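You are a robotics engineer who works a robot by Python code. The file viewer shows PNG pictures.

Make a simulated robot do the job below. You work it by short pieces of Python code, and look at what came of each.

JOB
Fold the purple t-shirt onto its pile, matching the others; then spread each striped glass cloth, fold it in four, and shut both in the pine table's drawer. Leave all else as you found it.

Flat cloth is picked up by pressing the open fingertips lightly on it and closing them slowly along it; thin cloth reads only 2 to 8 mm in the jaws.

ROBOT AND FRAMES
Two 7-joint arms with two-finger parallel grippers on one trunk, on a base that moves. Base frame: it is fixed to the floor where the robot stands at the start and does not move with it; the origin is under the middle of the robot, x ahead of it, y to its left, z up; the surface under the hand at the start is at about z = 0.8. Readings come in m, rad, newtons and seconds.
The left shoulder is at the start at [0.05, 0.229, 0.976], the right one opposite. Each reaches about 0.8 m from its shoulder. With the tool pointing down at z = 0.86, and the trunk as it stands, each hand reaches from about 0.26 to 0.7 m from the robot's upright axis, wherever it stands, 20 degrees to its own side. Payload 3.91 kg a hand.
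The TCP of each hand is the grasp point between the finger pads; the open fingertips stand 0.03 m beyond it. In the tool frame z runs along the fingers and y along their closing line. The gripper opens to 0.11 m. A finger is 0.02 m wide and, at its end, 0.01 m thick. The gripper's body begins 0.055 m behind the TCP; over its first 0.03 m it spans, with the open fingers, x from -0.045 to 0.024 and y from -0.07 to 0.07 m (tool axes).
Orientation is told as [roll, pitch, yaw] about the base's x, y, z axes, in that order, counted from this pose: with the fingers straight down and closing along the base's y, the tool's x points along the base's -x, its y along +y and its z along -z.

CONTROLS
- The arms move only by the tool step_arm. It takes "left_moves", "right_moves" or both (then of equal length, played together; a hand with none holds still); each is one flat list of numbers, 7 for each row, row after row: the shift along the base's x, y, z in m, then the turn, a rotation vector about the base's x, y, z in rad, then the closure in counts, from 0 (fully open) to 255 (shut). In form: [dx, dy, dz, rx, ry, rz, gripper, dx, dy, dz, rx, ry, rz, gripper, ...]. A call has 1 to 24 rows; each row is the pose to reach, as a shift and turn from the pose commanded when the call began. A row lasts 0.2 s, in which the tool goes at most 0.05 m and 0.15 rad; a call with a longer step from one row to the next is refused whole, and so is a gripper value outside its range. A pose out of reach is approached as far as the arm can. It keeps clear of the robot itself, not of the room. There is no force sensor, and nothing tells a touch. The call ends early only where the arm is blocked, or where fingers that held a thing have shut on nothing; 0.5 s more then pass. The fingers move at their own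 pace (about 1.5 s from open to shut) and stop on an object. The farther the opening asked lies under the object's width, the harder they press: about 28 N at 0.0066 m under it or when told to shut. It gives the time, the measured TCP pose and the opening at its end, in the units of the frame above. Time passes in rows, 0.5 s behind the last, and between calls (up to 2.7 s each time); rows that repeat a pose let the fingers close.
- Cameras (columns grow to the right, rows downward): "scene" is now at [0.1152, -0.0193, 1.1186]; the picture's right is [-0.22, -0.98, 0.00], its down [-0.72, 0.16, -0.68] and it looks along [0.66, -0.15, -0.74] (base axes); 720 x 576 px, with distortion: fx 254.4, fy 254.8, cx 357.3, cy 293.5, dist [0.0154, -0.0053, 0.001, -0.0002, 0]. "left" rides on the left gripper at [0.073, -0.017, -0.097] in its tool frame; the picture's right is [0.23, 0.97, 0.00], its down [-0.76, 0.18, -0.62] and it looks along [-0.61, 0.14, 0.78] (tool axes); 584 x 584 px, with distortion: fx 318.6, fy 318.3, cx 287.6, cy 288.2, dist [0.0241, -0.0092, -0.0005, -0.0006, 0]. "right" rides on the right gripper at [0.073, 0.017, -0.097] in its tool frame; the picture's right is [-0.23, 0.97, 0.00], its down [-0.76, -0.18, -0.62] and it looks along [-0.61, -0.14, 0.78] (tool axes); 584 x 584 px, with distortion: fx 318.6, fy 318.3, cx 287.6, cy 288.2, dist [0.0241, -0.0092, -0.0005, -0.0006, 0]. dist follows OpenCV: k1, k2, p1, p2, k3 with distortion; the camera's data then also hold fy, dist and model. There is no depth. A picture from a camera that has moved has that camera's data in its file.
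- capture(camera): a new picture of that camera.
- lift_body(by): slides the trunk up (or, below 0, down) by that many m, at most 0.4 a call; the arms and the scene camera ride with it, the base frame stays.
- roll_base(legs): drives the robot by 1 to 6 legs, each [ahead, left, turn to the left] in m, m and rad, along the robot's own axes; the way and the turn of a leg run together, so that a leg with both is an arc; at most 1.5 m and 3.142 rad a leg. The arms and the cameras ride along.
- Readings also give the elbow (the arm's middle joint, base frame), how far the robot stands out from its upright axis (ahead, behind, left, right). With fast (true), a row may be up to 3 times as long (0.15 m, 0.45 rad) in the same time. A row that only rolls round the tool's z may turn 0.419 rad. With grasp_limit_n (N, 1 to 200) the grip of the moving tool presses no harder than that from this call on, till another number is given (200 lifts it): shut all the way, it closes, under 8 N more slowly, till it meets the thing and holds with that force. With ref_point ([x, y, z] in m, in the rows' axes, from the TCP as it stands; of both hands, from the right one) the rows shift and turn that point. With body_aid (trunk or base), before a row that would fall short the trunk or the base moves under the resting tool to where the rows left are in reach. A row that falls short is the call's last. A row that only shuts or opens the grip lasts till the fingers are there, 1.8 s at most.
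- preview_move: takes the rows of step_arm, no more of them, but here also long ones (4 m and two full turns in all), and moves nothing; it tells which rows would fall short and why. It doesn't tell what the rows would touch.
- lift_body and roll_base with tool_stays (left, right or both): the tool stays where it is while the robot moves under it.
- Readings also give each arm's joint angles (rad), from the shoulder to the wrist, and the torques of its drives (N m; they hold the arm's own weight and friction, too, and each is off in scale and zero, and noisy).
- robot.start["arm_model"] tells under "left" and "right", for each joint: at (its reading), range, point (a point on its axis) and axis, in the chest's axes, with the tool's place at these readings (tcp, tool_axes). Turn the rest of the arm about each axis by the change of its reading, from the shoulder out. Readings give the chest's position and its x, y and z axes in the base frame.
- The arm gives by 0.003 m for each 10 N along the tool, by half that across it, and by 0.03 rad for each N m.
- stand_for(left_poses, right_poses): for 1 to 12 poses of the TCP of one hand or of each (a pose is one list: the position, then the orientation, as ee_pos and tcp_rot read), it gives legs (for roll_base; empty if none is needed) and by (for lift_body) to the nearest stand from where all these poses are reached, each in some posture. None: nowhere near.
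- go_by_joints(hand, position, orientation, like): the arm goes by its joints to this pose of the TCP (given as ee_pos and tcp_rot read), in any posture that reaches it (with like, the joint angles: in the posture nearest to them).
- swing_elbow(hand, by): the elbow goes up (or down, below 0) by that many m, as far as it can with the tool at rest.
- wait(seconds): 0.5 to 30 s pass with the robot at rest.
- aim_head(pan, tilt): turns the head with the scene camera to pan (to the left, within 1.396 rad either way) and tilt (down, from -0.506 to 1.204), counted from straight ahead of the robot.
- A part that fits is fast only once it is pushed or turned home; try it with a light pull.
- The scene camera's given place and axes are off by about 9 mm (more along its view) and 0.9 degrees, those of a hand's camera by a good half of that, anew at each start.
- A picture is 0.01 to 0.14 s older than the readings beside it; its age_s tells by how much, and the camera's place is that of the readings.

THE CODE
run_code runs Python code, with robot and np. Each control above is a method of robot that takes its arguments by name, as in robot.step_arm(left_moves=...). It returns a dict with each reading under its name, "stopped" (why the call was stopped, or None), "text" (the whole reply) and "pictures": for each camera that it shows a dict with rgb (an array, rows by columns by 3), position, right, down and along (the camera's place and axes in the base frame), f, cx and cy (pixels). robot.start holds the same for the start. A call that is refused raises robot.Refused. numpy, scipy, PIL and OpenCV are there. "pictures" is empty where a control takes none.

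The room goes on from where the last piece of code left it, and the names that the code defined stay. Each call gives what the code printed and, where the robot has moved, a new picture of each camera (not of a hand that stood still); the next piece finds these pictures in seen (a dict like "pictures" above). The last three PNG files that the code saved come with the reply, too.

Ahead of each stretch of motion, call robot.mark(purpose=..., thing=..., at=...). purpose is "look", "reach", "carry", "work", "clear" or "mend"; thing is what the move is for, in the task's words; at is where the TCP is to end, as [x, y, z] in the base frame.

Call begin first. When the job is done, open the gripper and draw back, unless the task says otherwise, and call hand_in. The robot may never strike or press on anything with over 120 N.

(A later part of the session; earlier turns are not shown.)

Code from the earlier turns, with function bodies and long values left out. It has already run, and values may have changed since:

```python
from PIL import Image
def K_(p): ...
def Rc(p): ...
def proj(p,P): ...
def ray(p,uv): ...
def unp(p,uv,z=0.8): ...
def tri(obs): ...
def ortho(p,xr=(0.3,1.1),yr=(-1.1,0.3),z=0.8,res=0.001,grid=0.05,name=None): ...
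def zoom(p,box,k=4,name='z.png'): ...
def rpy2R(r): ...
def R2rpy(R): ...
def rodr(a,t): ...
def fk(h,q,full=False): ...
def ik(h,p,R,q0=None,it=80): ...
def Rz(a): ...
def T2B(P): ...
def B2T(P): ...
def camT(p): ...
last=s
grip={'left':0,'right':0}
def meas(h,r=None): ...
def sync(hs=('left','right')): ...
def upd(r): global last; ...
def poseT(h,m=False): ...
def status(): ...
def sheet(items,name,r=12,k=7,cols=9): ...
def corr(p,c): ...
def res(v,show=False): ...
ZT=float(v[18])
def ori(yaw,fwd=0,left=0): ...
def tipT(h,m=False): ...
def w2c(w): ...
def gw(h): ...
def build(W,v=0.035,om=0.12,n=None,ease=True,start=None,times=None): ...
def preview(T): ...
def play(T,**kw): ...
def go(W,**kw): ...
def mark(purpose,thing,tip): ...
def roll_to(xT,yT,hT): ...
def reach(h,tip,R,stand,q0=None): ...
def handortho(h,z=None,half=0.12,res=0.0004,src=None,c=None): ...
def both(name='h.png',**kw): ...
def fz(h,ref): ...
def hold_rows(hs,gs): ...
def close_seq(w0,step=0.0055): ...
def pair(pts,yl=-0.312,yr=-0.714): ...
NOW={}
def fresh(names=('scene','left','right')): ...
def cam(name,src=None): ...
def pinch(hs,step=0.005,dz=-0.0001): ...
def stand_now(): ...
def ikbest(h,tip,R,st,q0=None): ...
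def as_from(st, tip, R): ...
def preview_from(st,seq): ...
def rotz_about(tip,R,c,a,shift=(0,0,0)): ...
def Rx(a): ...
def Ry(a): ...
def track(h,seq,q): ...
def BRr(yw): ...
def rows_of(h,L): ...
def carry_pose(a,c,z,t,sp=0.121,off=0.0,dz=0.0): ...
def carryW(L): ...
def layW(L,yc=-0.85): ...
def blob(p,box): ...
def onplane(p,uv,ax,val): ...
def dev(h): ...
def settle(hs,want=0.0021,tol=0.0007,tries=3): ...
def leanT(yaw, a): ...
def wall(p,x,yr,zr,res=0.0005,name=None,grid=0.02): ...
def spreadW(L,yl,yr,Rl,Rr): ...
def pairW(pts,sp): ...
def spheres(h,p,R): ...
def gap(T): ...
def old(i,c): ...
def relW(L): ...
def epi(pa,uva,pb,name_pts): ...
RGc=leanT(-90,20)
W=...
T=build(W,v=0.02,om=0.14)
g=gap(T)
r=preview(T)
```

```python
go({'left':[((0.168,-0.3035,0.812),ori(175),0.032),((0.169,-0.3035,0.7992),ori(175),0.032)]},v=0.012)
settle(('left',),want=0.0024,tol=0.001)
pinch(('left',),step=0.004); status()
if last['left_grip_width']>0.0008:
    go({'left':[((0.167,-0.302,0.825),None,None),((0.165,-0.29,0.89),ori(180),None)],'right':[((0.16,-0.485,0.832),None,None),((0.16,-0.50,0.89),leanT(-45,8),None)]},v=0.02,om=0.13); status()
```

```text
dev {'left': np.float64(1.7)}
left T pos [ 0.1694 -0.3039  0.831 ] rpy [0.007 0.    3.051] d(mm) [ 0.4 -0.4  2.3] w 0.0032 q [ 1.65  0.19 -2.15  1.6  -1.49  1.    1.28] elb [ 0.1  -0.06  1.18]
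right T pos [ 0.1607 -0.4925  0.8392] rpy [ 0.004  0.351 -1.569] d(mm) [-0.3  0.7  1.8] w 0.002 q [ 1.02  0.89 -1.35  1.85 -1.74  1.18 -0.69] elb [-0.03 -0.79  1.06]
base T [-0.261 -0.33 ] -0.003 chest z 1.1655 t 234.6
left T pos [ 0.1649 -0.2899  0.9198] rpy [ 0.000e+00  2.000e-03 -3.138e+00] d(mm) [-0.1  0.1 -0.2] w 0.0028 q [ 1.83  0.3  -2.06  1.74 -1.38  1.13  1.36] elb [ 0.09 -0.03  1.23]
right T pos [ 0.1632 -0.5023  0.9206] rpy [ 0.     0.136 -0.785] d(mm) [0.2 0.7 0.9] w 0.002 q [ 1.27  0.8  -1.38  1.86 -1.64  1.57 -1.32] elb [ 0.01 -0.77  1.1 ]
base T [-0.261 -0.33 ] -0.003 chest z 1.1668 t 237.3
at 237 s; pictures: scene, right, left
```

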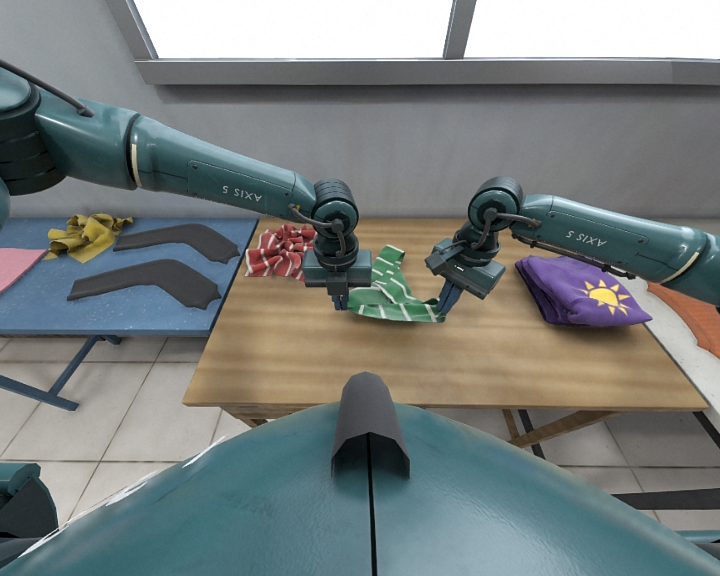

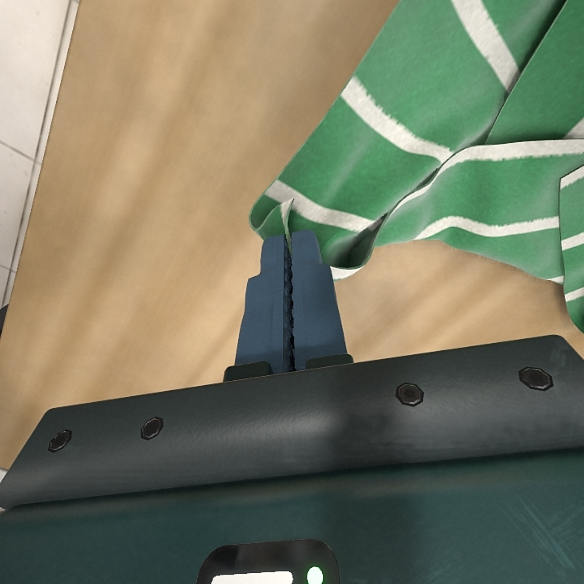

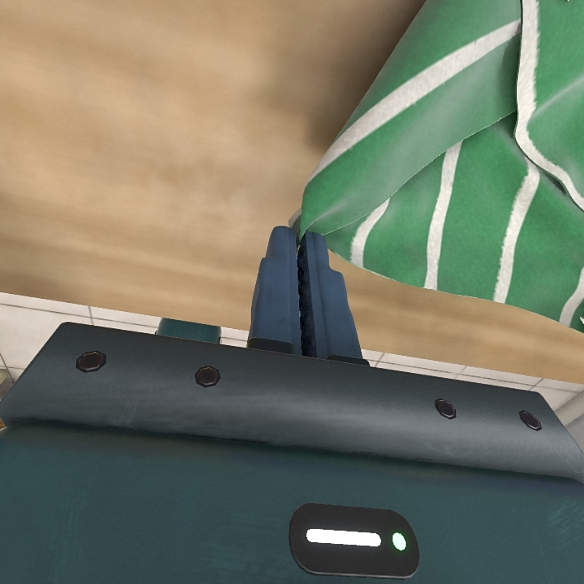

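```python
mark('work','green striped glass cloth',(0.33,-0.30,1.225))
W={'left':[((0.21,-0.292,1.03),ori(180,8),None),((0.27,-0.297,1.16),ori(180,18),None),((0.34,-0.30,1.225),ori(180,28),None)],
   'right':[((0.21,-0.515,1.03),ori(-25,8),None),((0.27,-0.53,1.16),ori(-10,18),None),((0.343,-0.537,1.228),ori(-5,28),None)]}
T=build(W,v=0.035); r=preview(T)
if 'every row' in r['text']: play(T)
status(); fresh(); wall(cam('scene'),0.345,(-0.66,-0.18),(0.78,1.28),name='o.png')
```

```text
preview 13 every row is in reach
left T pos [ 0.3265 -0.2995  1.2519] rpy [ 0.     0.485 -3.139] d(mm) [0.6 0.5 0.4] w 0.0028 q [ 2.21  0.12 -1.82  1.03 -1.32  1.46  0.88] elb [ 0.04 -0.08  1.35]
right T pos [ 0.3295 -0.5368  1.255 ] rpy [ 0.047 -0.487 -0.094] d(mm) [0.6 0.2 0.5] w 0.002 q [ 1.95  0.56 -1.34  1.25 -1.71  1.7  -2.39] elb [ 0.04 -0.71  1.27]
base T [-0.261 -0.33 ] -0.003 chest z 1.1678 t 240.2
at 240 s; pictures: scene, right, left, o.png
```

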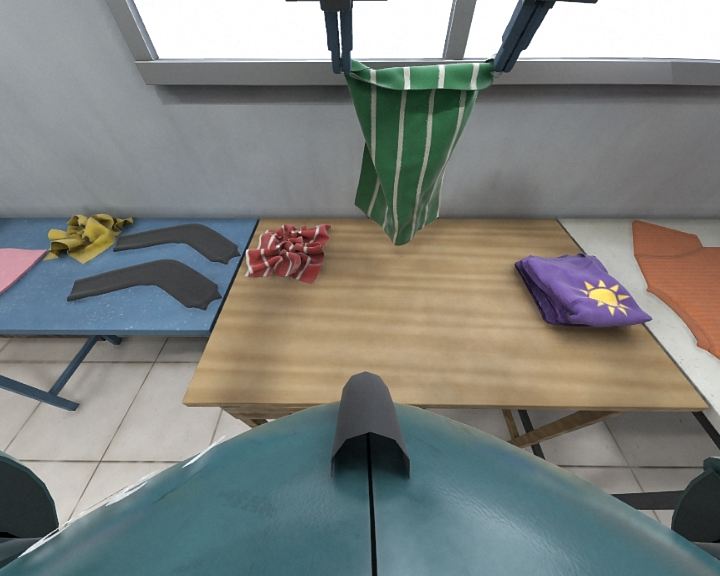

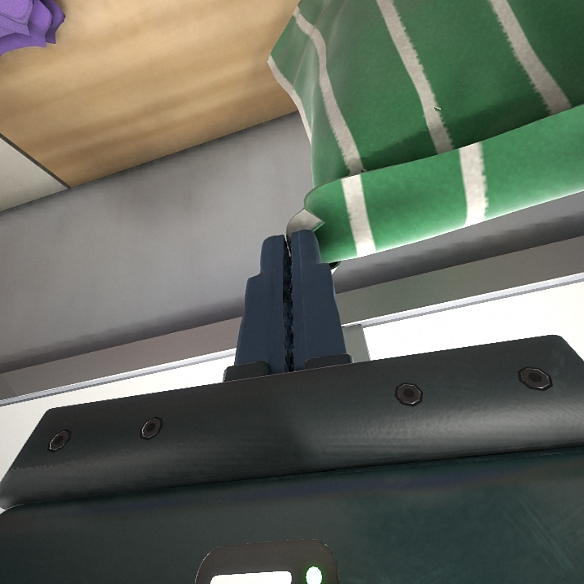

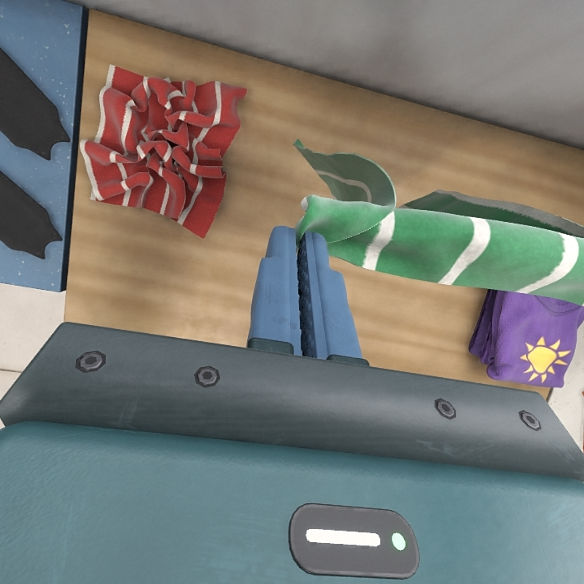

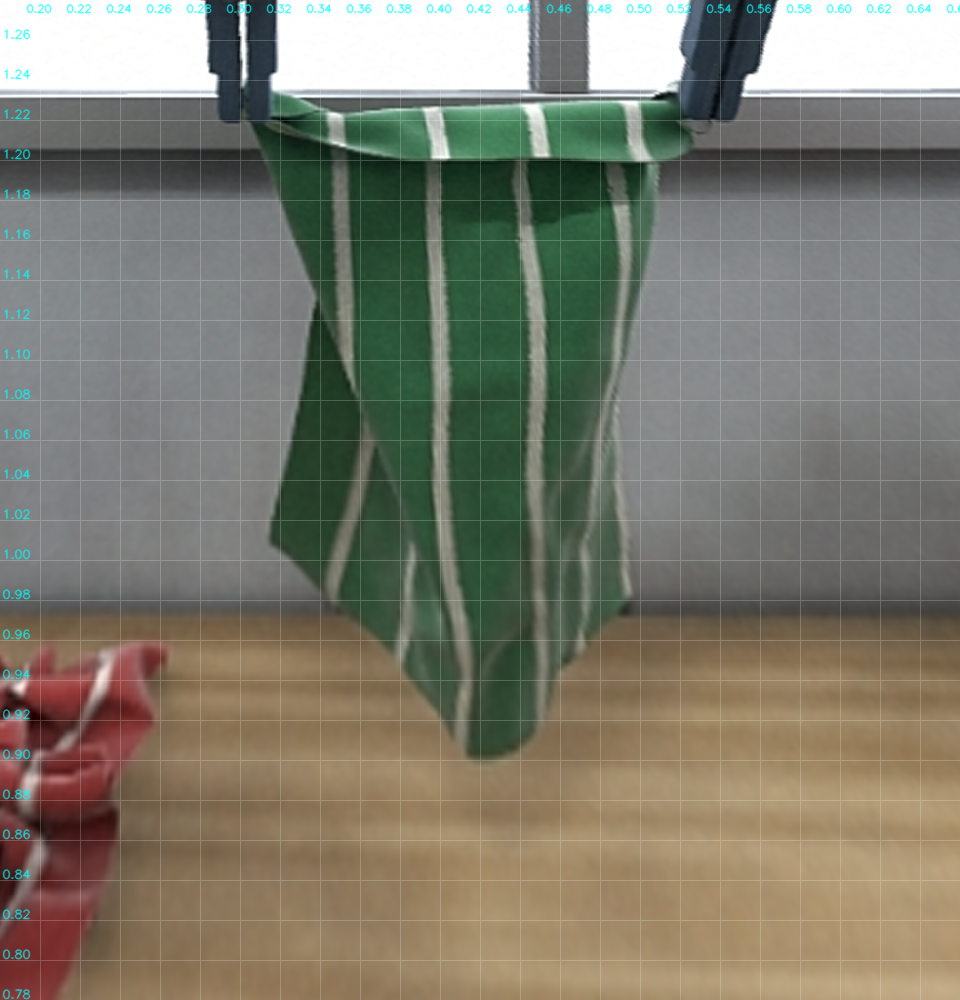

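```python
W={'left':[((0.34,-0.29,1.225),ori(230,24),None)],'right':[((0.343,-0.547,1.228),ori(-55,24),None)]}
T=build(W,om=0.12); r=preview(T)
if 'every row' in r['text']: play(T)
status(); fresh(); wall(cam('scene'),0.345,(-0.66,-0.18),(0.78,1.28),name='o.png'); print(last['left_joint torques'],last['right_joint torques'])
```

```text
preview 9 every row is in reach
left T pos [ 0.3269 -0.2924  1.2531] rpy [ 0.328  0.26  -2.228] d(mm) [-0.9 -2.4  0.7] w 0.004 q [ 2.24  0.1  -1.89  0.95 -1.2   1.48  1.67] elb [ 0.04 -0.09  1.35]
right T pos [ 0.3302 -0.5435  1.2562] rpy [ 0.356 -0.231 -0.998] d(mm) [-0.6  3.5  0.8] w 0.002 q [ 1.95  0.53 -1.31  1.16 -1.7   1.77 -1.57] elb [ 0.05 -0.7   1.27]
base T [-0.261 -0.33 ] -0.003 chest z 1.1663 t 245.2
[16.25, 5.02, 3.22, -5.07, -1.4, 0.53, 0.0] [14.44, 2.71, 5.58, -0.82, -1.26, 0.42, 0.18]
at 245 s; pictures: scene, right, left, o.png
```

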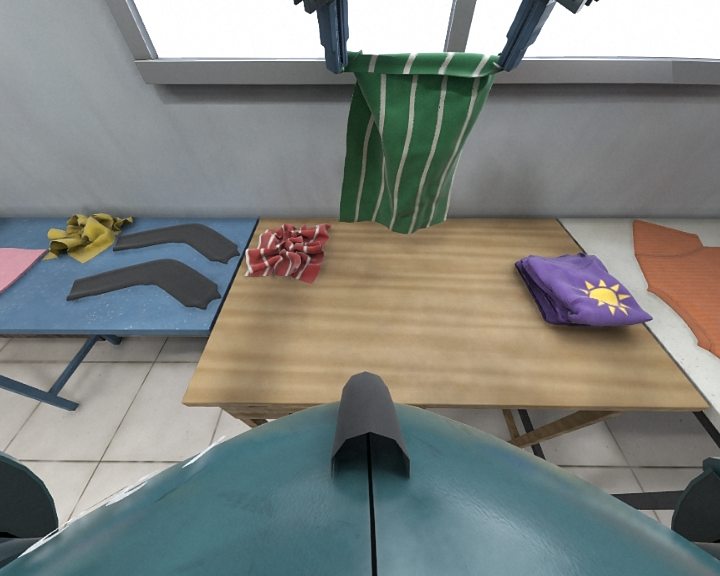

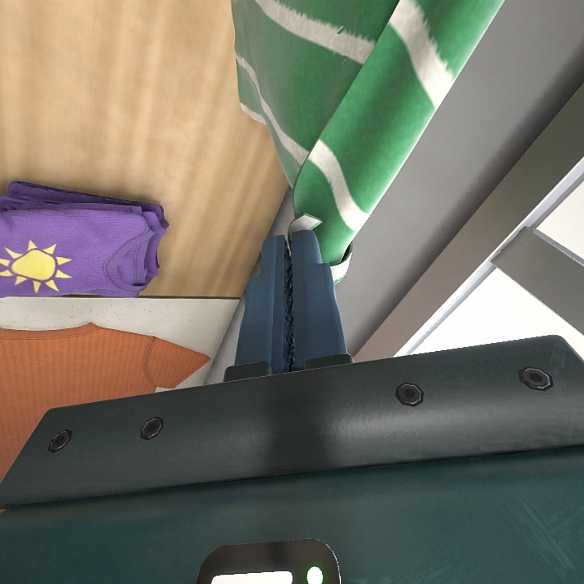

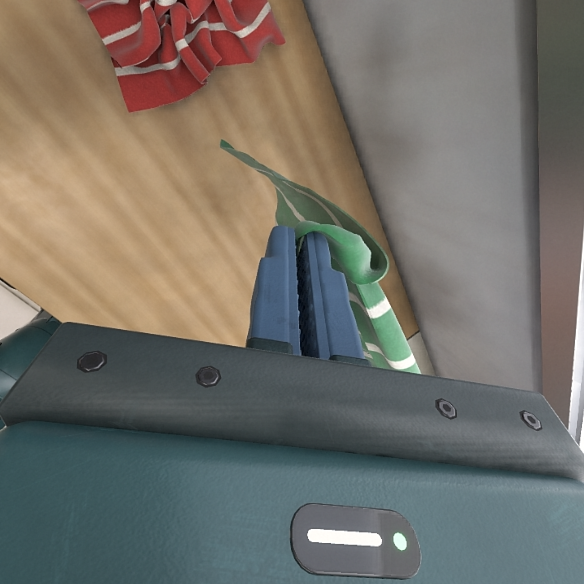

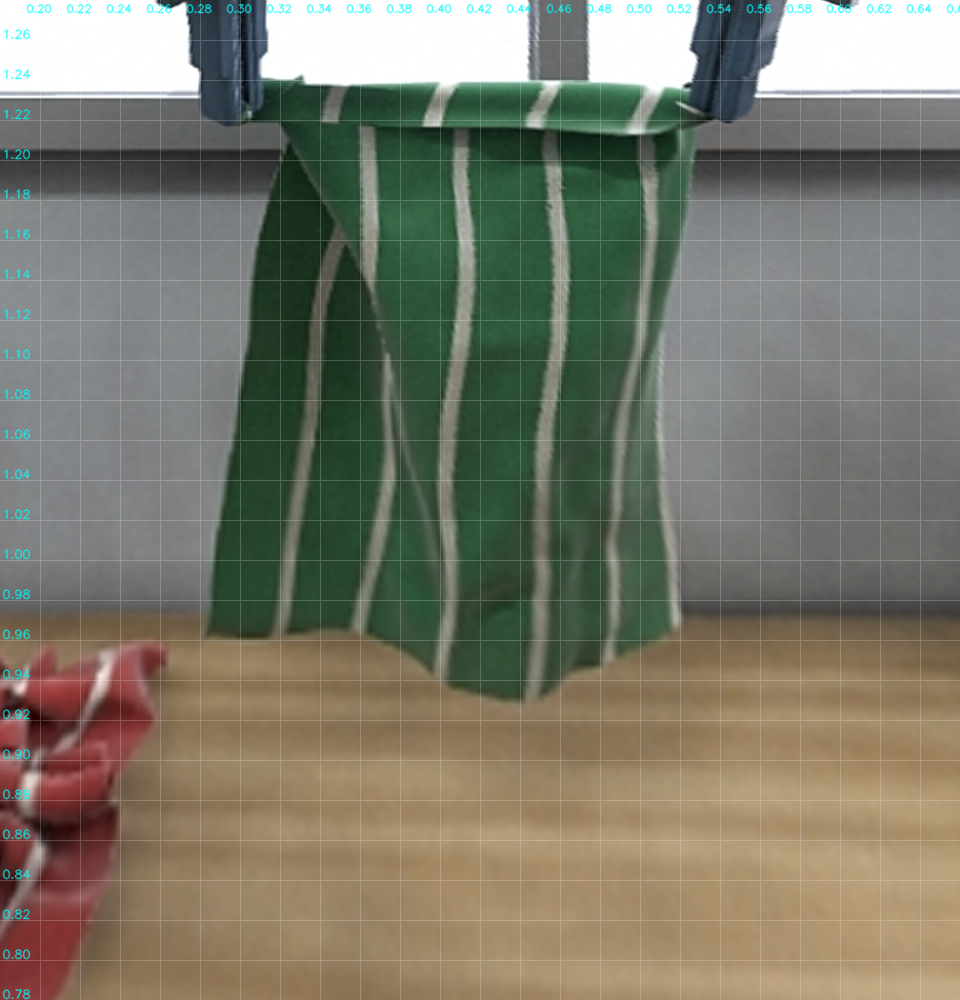

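```python
mark('mend','green striped glass cloth',(0.39,-0.30,0.835))
pts=[(0.20,1.225,12),(0.035,1.205,0),(0.05,1.17,0),(0.15,1.105,6),(0.27,0.995,16),(0.355,0.89,24),(0.39,0.835,27)]
W={'left':[((x,-0.305,z),ori(228,f),None) for x,z,f in pts],'right':[((x+0.003,-0.552,z+0.003),ori(-55,f),None) for x,z,f in pts]}
T=build(W,v=0.04); r=preview(T)
if 'every row' in r['text']: play(T)
status(); fresh(); ortho(cam('scene'),xr=(-0.02,0.48),yr=(-0.68,-0.18),z=ZT+.003,res=.0005,name='o.png')
```

```text
preview 23 every row is in reach
left T pos [ 0.3761 -0.3051  0.8616] rpy [ 0.363  0.311 -2.25 ] d(mm) [-0.3 -0.1 -0.1] w 0.0036 q [ 1.6   0.02 -2.18  0.99 -1.67  0.83  1.99] elb [ 0.1  -0.11  1.16]
right T pos [ 0.3797 -0.5511  0.8649] rpy [ 0.4   -0.262 -1.015] d(mm) [0.3 0.9 0.2] w 0.002 q [ 1.51  0.56 -1.92  1.24 -1.87  0.85 -1.31] elb [ 0.06 -0.71  1.14]
base T [-0.261 -0.33 ] -0.003 chest z 1.1659 t 250.3
at 250 s; pictures: scene, right, left, o.png
```

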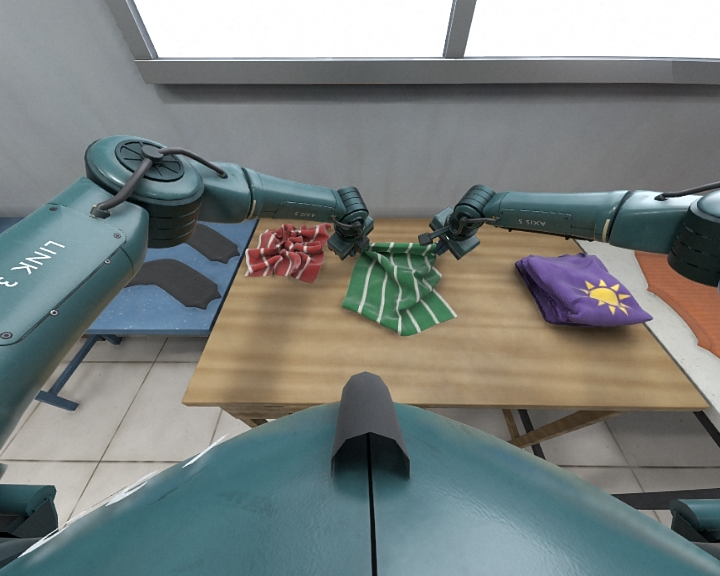

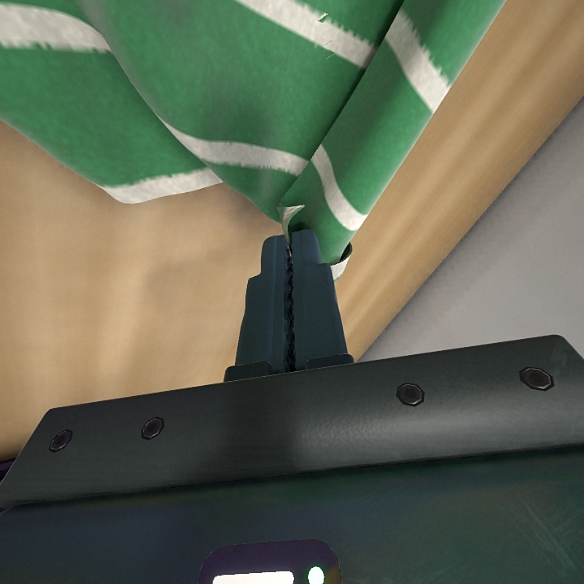

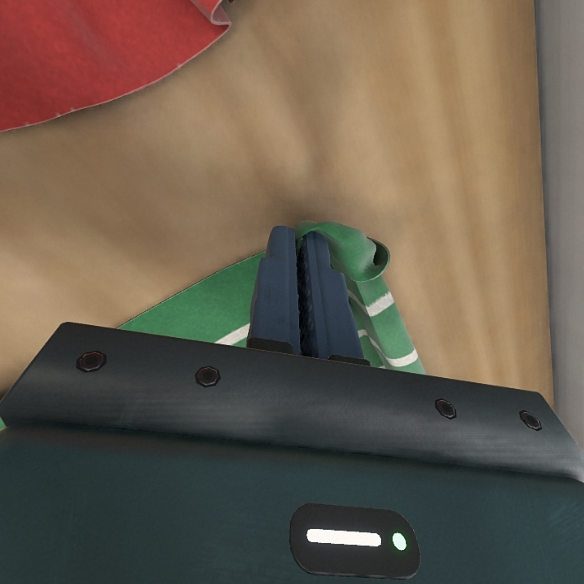

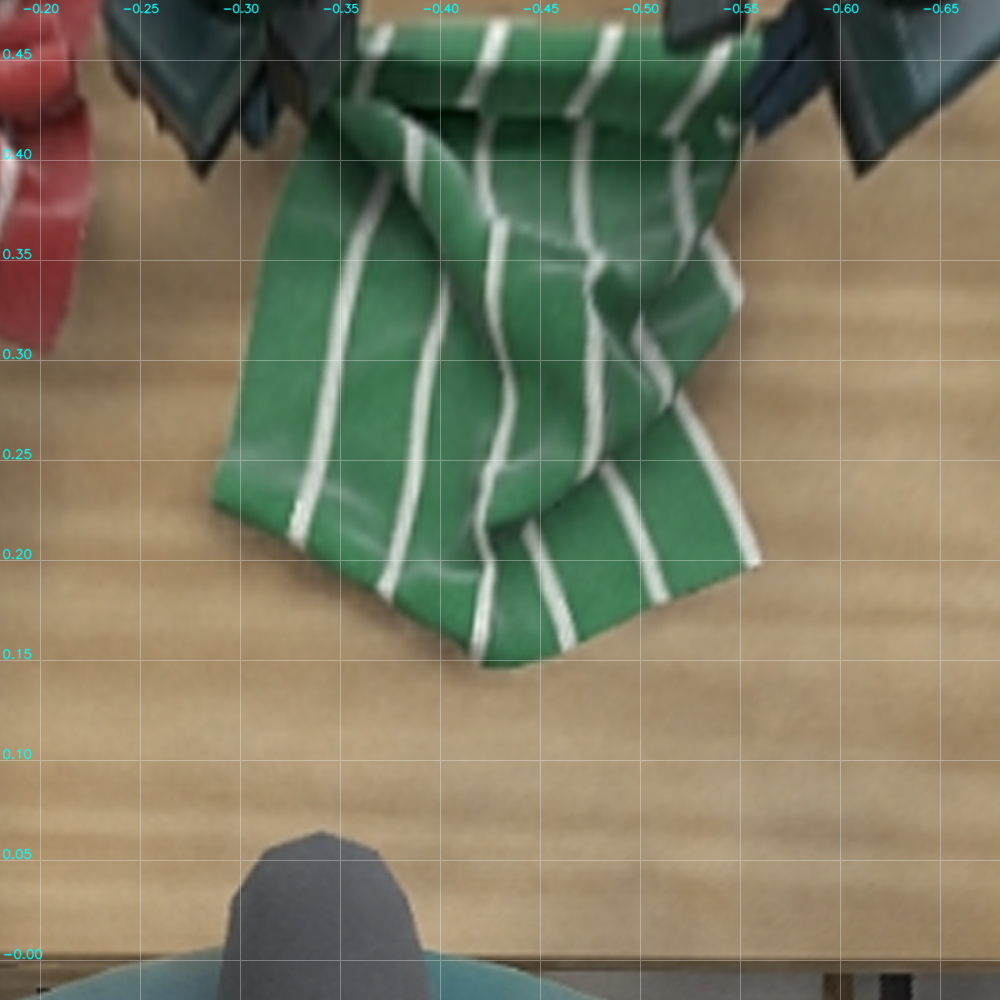

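```python
import inspect, time
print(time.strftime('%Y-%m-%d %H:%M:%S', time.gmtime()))
fresh()
status()
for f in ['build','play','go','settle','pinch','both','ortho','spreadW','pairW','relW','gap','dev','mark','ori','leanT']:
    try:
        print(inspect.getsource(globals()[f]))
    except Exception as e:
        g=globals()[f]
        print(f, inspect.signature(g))
ortho(cam('scene'),(-0.05,0.62),(-0.8,0.05),0.80,0.001,'o.png')
zoom(NOW['scene'],(0,0,720,576),2,'s.png')
```

```text
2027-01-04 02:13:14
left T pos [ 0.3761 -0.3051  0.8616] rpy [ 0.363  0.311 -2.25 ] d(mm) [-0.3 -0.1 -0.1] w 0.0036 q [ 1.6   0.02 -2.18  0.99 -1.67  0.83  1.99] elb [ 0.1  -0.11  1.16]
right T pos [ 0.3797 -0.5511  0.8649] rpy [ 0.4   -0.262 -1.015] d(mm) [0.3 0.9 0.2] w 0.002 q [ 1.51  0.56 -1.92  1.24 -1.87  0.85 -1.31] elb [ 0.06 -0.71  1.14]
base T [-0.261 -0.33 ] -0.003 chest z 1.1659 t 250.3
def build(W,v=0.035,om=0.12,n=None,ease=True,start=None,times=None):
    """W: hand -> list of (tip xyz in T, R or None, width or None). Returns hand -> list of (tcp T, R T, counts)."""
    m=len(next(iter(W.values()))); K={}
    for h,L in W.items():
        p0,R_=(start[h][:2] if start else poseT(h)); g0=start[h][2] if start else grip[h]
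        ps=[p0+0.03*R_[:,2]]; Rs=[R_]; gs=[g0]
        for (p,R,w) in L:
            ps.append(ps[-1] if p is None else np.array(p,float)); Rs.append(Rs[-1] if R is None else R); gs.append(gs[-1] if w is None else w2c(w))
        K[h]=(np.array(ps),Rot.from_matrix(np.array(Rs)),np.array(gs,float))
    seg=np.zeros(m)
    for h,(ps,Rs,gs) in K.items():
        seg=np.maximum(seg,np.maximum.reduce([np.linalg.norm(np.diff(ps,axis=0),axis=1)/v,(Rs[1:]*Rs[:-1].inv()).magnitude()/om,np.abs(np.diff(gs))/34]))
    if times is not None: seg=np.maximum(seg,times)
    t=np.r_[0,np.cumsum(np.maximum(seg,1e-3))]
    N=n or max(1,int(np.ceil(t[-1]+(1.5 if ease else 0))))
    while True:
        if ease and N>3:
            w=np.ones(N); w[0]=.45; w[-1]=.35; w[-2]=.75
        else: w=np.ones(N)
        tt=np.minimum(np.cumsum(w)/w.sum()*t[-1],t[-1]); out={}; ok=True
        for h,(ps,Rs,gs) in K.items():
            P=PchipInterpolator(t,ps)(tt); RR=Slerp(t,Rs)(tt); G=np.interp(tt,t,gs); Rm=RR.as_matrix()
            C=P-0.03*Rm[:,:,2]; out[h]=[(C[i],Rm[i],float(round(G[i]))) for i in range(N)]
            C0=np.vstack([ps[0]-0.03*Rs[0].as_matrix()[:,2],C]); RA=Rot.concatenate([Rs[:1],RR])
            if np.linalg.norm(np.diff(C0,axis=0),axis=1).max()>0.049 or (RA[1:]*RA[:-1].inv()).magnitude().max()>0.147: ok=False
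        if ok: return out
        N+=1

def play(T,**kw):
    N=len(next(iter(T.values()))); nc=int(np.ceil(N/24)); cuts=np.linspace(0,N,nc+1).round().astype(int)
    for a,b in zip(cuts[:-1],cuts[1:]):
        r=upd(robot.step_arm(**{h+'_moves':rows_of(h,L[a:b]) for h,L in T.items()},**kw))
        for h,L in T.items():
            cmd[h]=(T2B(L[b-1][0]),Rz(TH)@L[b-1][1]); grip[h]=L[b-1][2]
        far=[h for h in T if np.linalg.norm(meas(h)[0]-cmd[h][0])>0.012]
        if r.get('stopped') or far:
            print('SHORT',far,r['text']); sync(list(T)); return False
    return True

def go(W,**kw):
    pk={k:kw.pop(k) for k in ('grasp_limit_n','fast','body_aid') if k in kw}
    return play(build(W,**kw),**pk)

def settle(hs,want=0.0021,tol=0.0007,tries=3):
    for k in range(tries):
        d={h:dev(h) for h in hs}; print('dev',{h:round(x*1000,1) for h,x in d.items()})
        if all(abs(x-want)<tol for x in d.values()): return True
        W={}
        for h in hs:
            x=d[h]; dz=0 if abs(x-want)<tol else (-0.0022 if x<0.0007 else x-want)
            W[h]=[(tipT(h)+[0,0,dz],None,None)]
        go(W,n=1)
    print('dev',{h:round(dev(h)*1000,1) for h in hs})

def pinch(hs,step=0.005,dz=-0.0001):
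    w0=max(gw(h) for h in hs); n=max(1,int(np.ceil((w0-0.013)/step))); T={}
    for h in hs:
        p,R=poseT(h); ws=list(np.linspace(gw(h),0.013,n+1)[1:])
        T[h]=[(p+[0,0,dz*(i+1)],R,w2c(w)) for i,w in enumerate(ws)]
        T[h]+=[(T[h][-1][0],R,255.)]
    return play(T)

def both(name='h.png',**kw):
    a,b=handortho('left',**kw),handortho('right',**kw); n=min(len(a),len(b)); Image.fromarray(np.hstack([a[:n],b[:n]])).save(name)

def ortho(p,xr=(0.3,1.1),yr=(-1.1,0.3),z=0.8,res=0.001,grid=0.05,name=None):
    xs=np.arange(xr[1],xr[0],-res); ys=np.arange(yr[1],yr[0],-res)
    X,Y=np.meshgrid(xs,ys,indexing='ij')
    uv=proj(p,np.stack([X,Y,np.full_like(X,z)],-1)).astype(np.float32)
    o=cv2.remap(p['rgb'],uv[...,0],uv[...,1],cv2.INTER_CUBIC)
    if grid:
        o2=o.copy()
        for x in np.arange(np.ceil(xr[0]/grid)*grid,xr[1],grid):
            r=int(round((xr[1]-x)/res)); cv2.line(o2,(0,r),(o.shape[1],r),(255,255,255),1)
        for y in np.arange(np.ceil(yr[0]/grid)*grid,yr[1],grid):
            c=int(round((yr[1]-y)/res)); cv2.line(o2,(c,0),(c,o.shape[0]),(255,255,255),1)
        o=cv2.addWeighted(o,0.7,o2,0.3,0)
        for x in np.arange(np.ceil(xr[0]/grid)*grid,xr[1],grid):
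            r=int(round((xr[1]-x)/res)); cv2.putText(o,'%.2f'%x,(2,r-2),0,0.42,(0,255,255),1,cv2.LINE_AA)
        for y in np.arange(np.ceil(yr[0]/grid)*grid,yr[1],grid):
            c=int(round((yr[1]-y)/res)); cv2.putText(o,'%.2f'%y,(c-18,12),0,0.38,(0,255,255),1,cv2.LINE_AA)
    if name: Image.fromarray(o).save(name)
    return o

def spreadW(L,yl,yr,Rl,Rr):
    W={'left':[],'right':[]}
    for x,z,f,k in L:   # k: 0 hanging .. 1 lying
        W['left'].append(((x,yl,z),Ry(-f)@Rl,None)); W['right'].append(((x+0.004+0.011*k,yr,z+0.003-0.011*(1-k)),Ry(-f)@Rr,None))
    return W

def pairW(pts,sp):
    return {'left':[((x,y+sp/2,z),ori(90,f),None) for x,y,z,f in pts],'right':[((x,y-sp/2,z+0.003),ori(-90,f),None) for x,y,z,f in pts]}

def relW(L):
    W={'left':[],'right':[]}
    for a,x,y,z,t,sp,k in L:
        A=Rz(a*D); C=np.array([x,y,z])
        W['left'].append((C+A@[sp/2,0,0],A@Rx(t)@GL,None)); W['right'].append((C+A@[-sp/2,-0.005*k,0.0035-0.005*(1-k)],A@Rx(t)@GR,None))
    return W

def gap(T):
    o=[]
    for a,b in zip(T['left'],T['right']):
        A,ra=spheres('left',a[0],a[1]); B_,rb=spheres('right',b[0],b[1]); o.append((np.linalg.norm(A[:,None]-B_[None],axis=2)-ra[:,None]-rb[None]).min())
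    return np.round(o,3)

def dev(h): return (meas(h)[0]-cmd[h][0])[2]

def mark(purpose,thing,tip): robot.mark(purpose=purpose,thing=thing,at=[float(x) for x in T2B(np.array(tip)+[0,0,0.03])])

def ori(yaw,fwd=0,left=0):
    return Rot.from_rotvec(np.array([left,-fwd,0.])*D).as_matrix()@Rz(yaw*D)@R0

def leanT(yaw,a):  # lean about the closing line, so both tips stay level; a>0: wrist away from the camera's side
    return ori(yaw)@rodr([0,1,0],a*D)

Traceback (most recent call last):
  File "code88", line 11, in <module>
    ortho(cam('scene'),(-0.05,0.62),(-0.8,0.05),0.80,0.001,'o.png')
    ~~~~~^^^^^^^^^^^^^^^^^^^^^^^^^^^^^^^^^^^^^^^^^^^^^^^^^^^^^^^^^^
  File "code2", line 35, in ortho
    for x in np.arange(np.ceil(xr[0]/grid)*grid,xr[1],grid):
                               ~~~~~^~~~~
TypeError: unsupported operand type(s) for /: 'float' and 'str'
at 250 s; pictures: none, as the robot has not moved
```

```python
ortho(cam('scene'),(-0.05,0.62),(-0.8,0.05),0.80,0.001,name='o.png')
zoom(NOW['scene'],(0,0,720,576),2,'s.png')
Image.fromarray(np.hstack([NOW['left']['rgb'],NOW['right']['rgb']])).save('h.png')
```

```text
at 250 s; pictures: o.png, s.png, h.png
```

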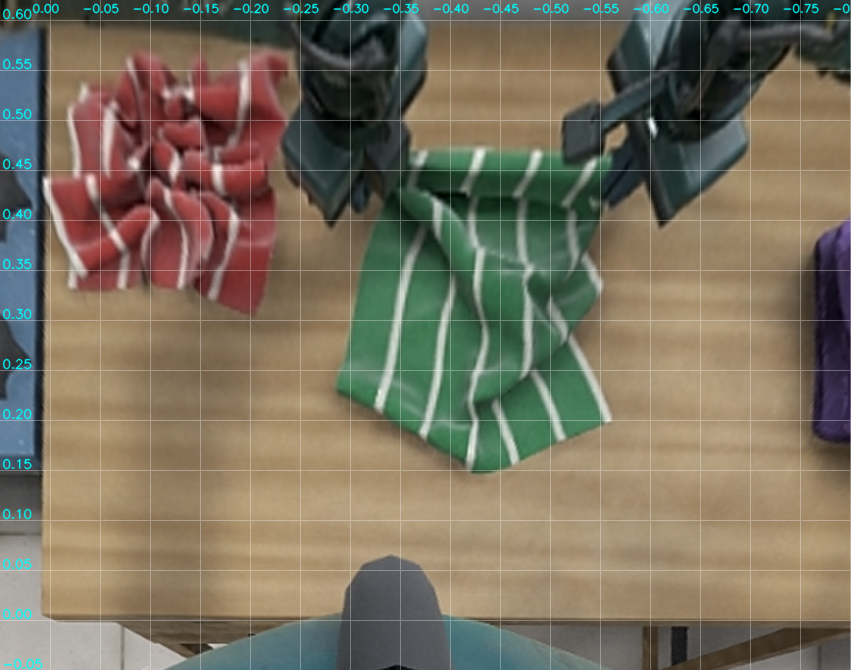

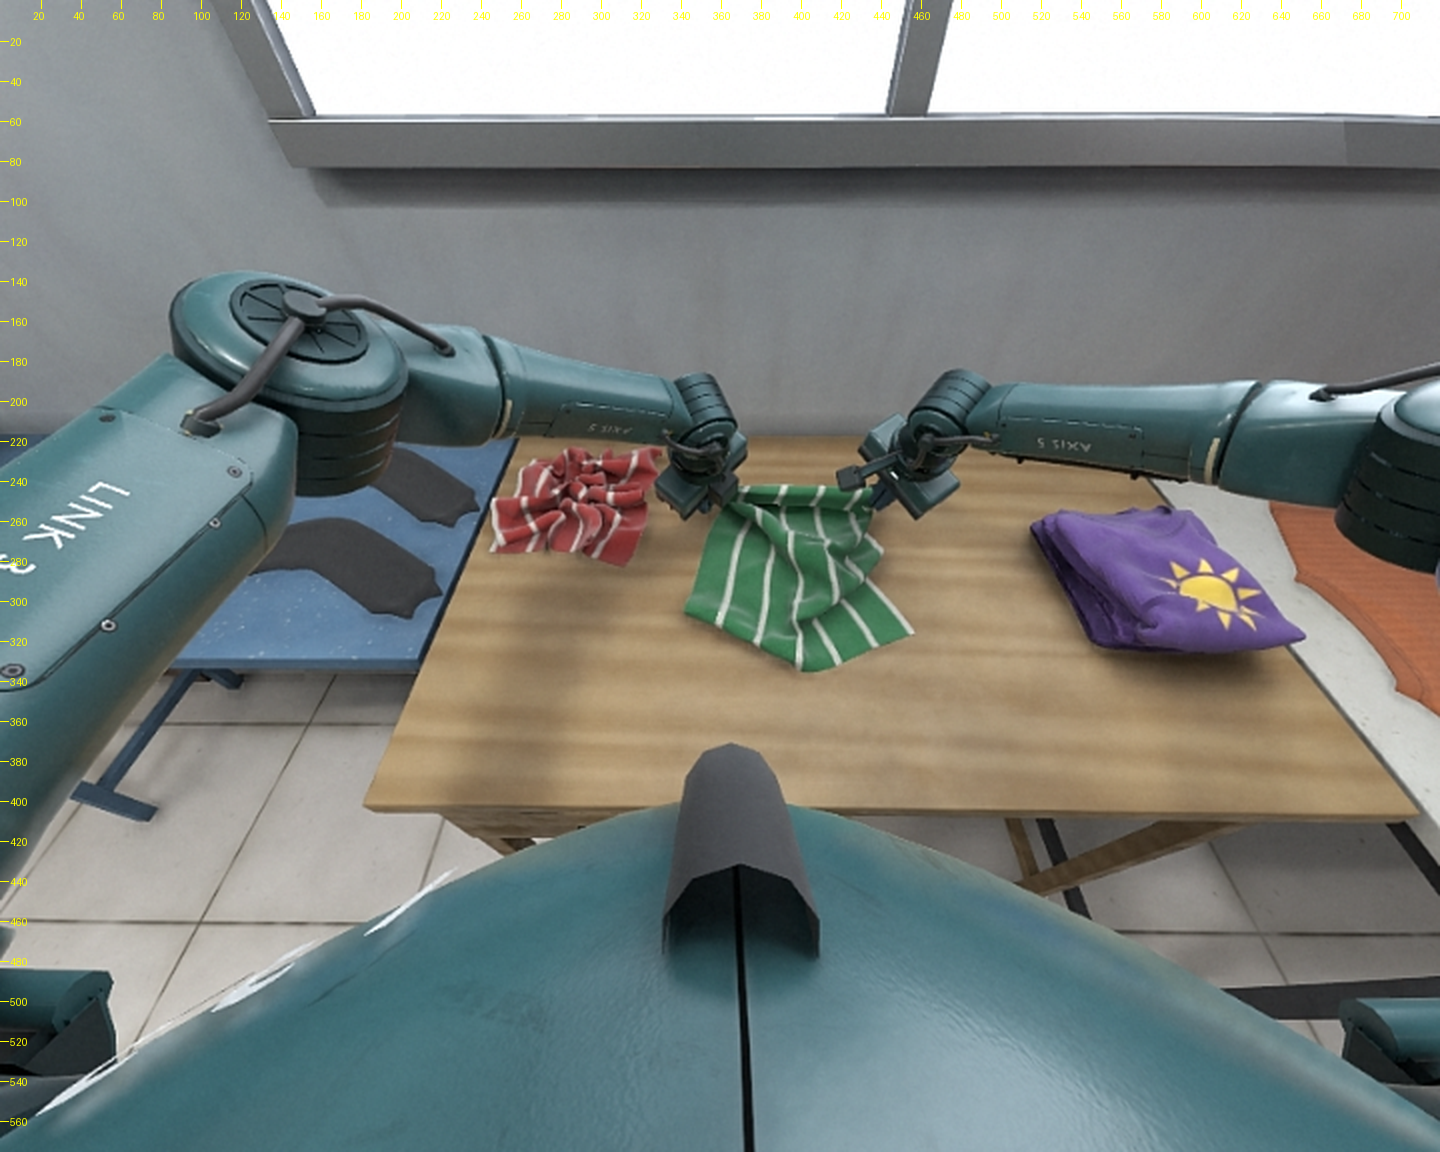

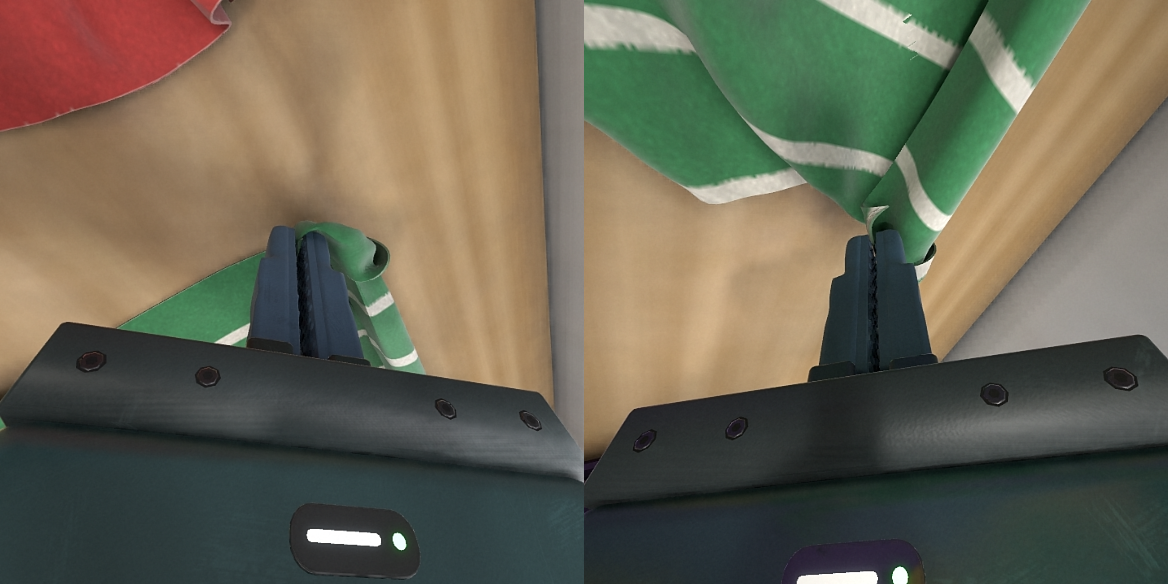

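```python
ims=[robot.capture(camera='scene')['pictures']['scene'] for i in range(6)]
p=dict(ims[0]); p['rgb']=np.mean([i['rgb'] for i in ims],axis=0).astype(np.uint8)
zoom(p,(330,230,470,345),9,'z.png')
print(grip, gw('left'), gw('right'))
```

```text
{'left': 255.0, 'right': 255.0} 0.0 0.0
at 250 s; pictures: z.png
```

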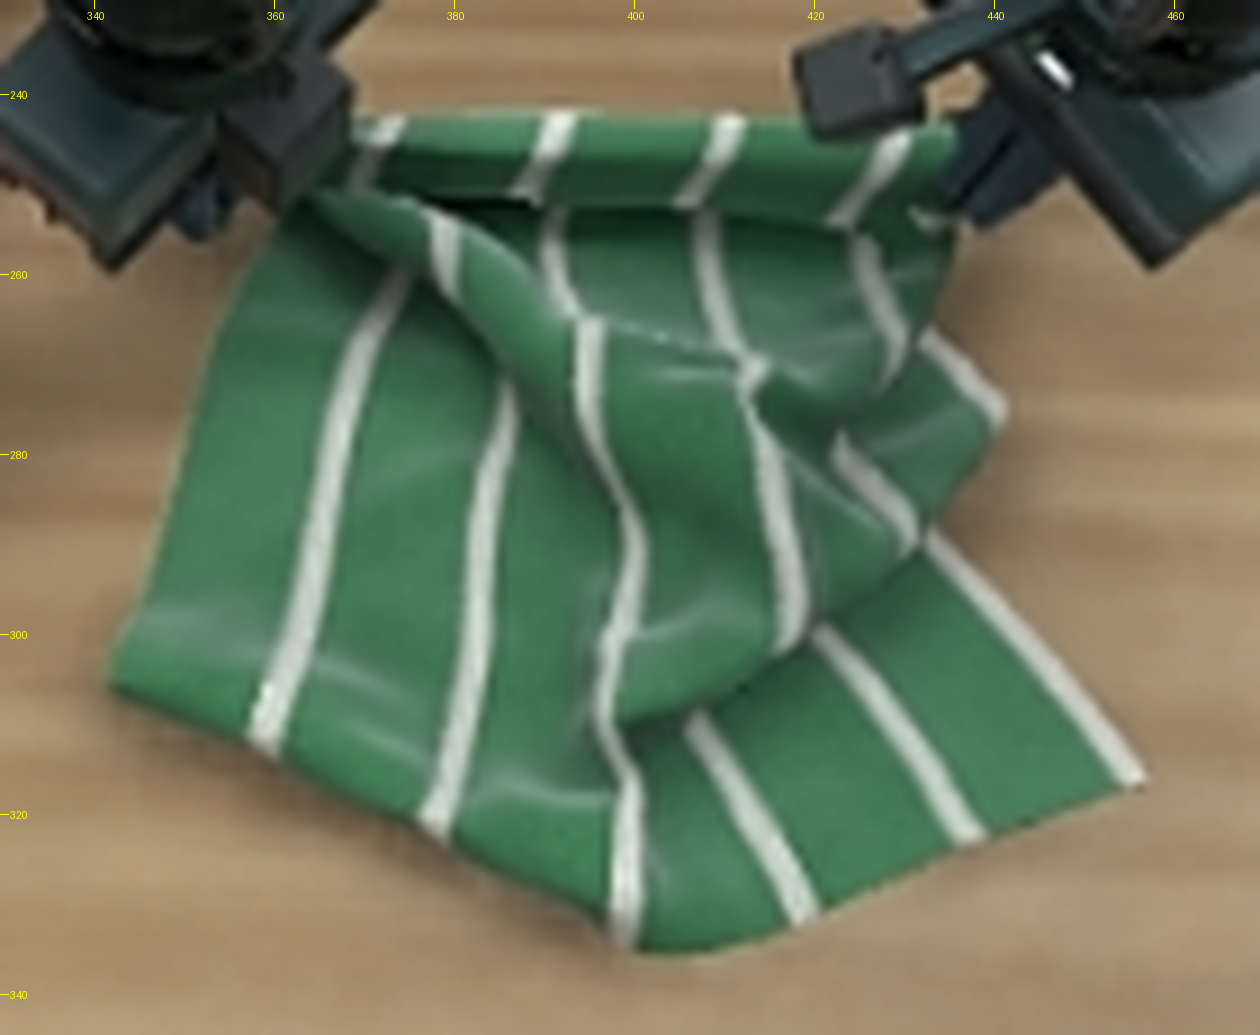

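```python
W={'left':[((0.43,-0.308,0.85),ori(228,34),None),((0.475,-0.315,0.835),ori(228,42),None)]}
T=build(W,v=0.025)
r=preview(T)
TT={'left':T['left'],'right':[(*poseT('right'),255)]*len(T['left'])}
print(gap(TT))
if 'every row' in r['text']:
    mark('mend','green glass cloth',(0.475,-0.315,0.835))
    play(T); fresh(); status()
    ortho(cam('scene'),(-0.05,0.62),(-0.8,0.05),0.80,0.001,name='o.png')
    zoom(NOW['scene'],(330,220,470,335),8,'z.png')
```

```text
preview 6 every row is in reach
[0.085 0.09  0.096 0.097 0.091 0.088]
left T pos [ 0.4541 -0.3159  0.8572] rpy [ 0.588  0.459 -2.171] d(mm) [-0.8 -0.9 -0.1] w 0.0036 q [ 1.41 -0.16 -2.14  0.5  -1.82  0.66  1.89] elb [ 0.09 -0.17  1.11]
right T pos [ 0.3799 -0.5508  0.8656] rpy [ 0.401 -0.262 -1.014] d(mm) [0.5 1.2 0.9] w 0.002 q [ 1.51  0.56 -1.92  1.24 -1.88  0.84 -1.31] elb [ 0.06 -0.71  1.14]
base T [-0.261 -0.33 ] -0.003 chest z 1.1671 t 252.0
at 252 s; pictures: scene, left, o.png, z.png
```

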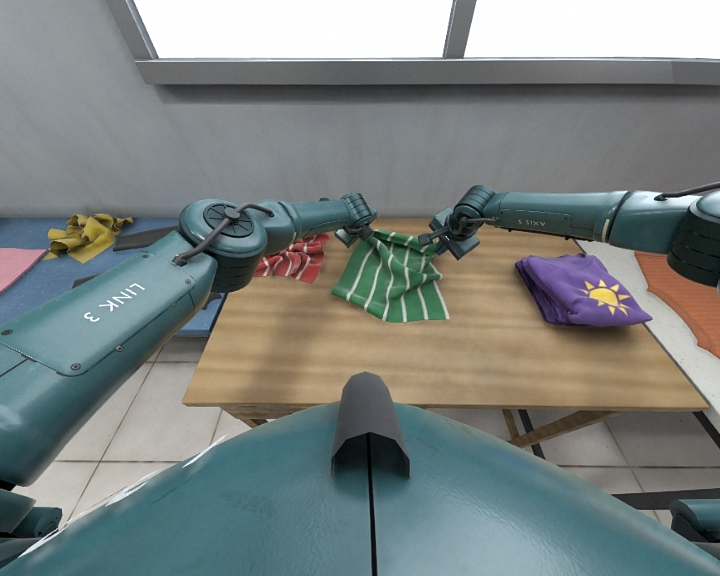

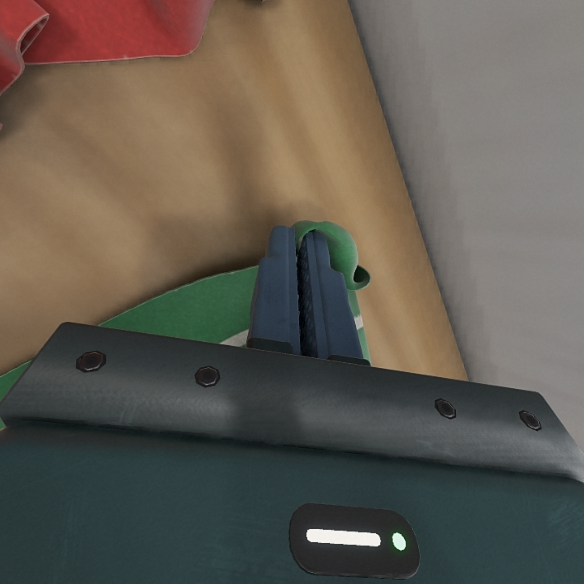

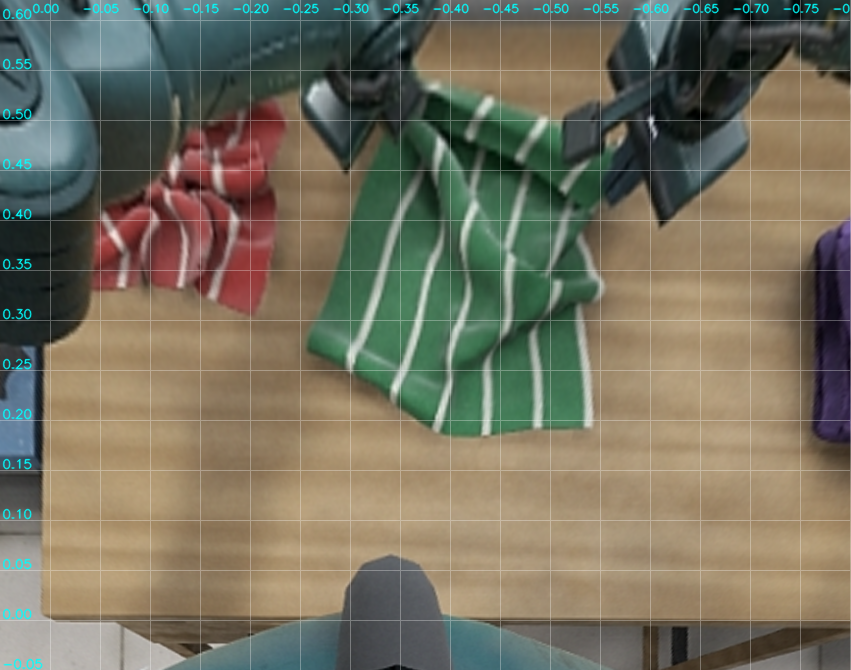

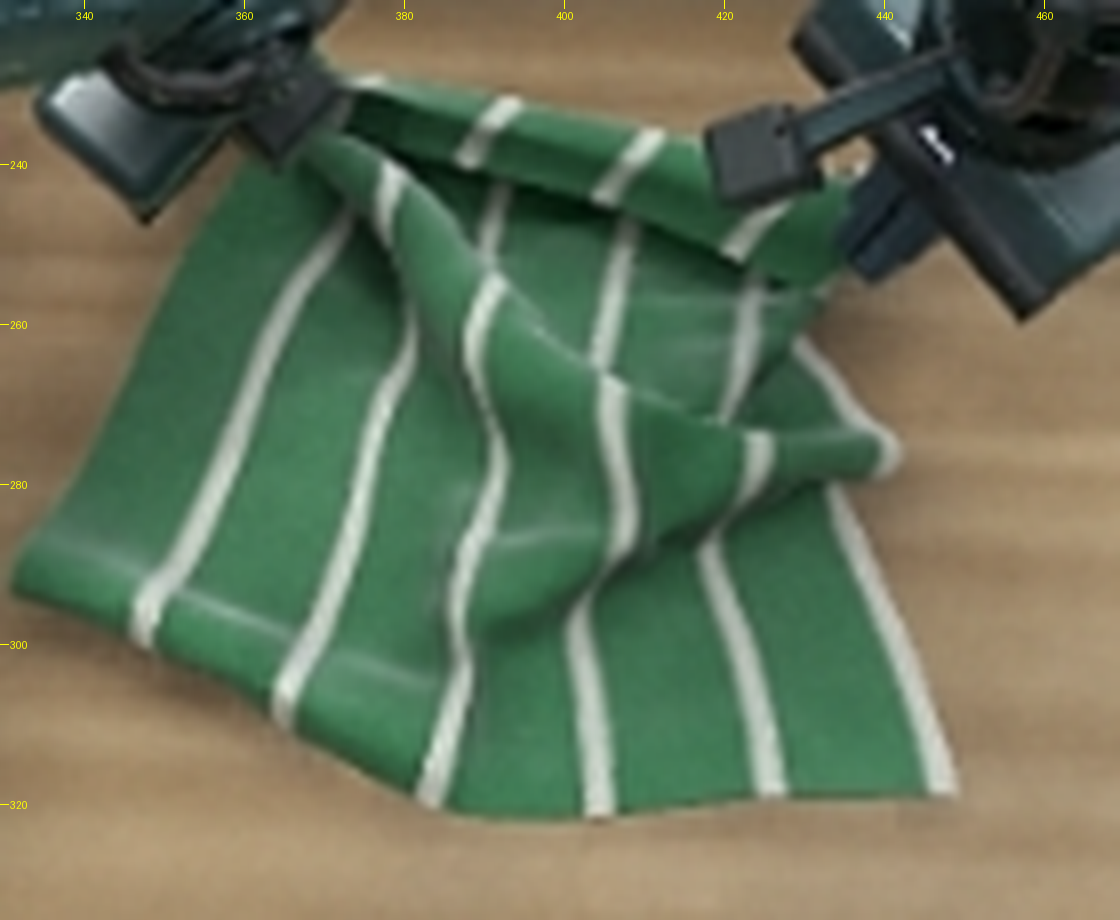

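```python
W={'left':[((0.485,-0.318,0.89),ori(228,42),None),((0.49,-0.32,0.95),ori(228,42),None)]}
T=build(W,v=0.03)
r=preview(T)
TT={'left':T['left'],'right':[(*poseT('right'),255)]*len(T['left'])}
print(gap(TT), np.linalg.norm(np.array([0.49,-0.32,0.95])-tipT('right')), np.linalg.norm(tipT('left')-tipT('right')))
W['right']=[((0.41,-0.55,0.87),ori(-55,28),None),((0.425,-0.548,0.905),ori(-55,30),None)]
T=build(W,v=0.03); r=preview(T); print(gap(T))
if 'every row' in r['text']:
    mark('mend','green glass cloth',(0.49,-0.32,0.95))
    play(T); fresh(); status()
    ortho(cam('scene'),(-0.05,0.62),(-0.8,0.05),0.80,0.001,name='o.png')
    zoom(NOW['scene'],(320,190,470,335),7,'z.png')
```

```text
preview 6 every row is in reach
[0.091 0.101 0.113 0.125 0.132 0.136] 0.27527622490872683 0.2508027113091085
preview 6 every row is in reach
[0.088 0.09  0.092 0.095 0.096 0.097]
left T pos [ 0.4695 -0.3199  0.9722] rpy [ 0.588  0.461 -2.166] d(mm) [-0.4  0.1 -0.1] w 0.0032 q [ 1.61 -0.12 -2.04  0.59 -1.73  0.82  1.77] elb [ 0.1  -0.15  1.17]
right T pos [ 0.4104 -0.5474  0.9313] rpy [ 0.442 -0.29  -1.024] d(mm) [0.4 0.6 0.3] w 0.002 q [ 1.59  0.53 -1.86  1.17 -1.81  0.92 -1.4 ] elb [ 0.07 -0.7   1.17]
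base T [-0.261 -0.33 ] -0.003 chest z 1.167 t 253.6
at 254 s; pictures: scene, right, left, o.png, z.png
```

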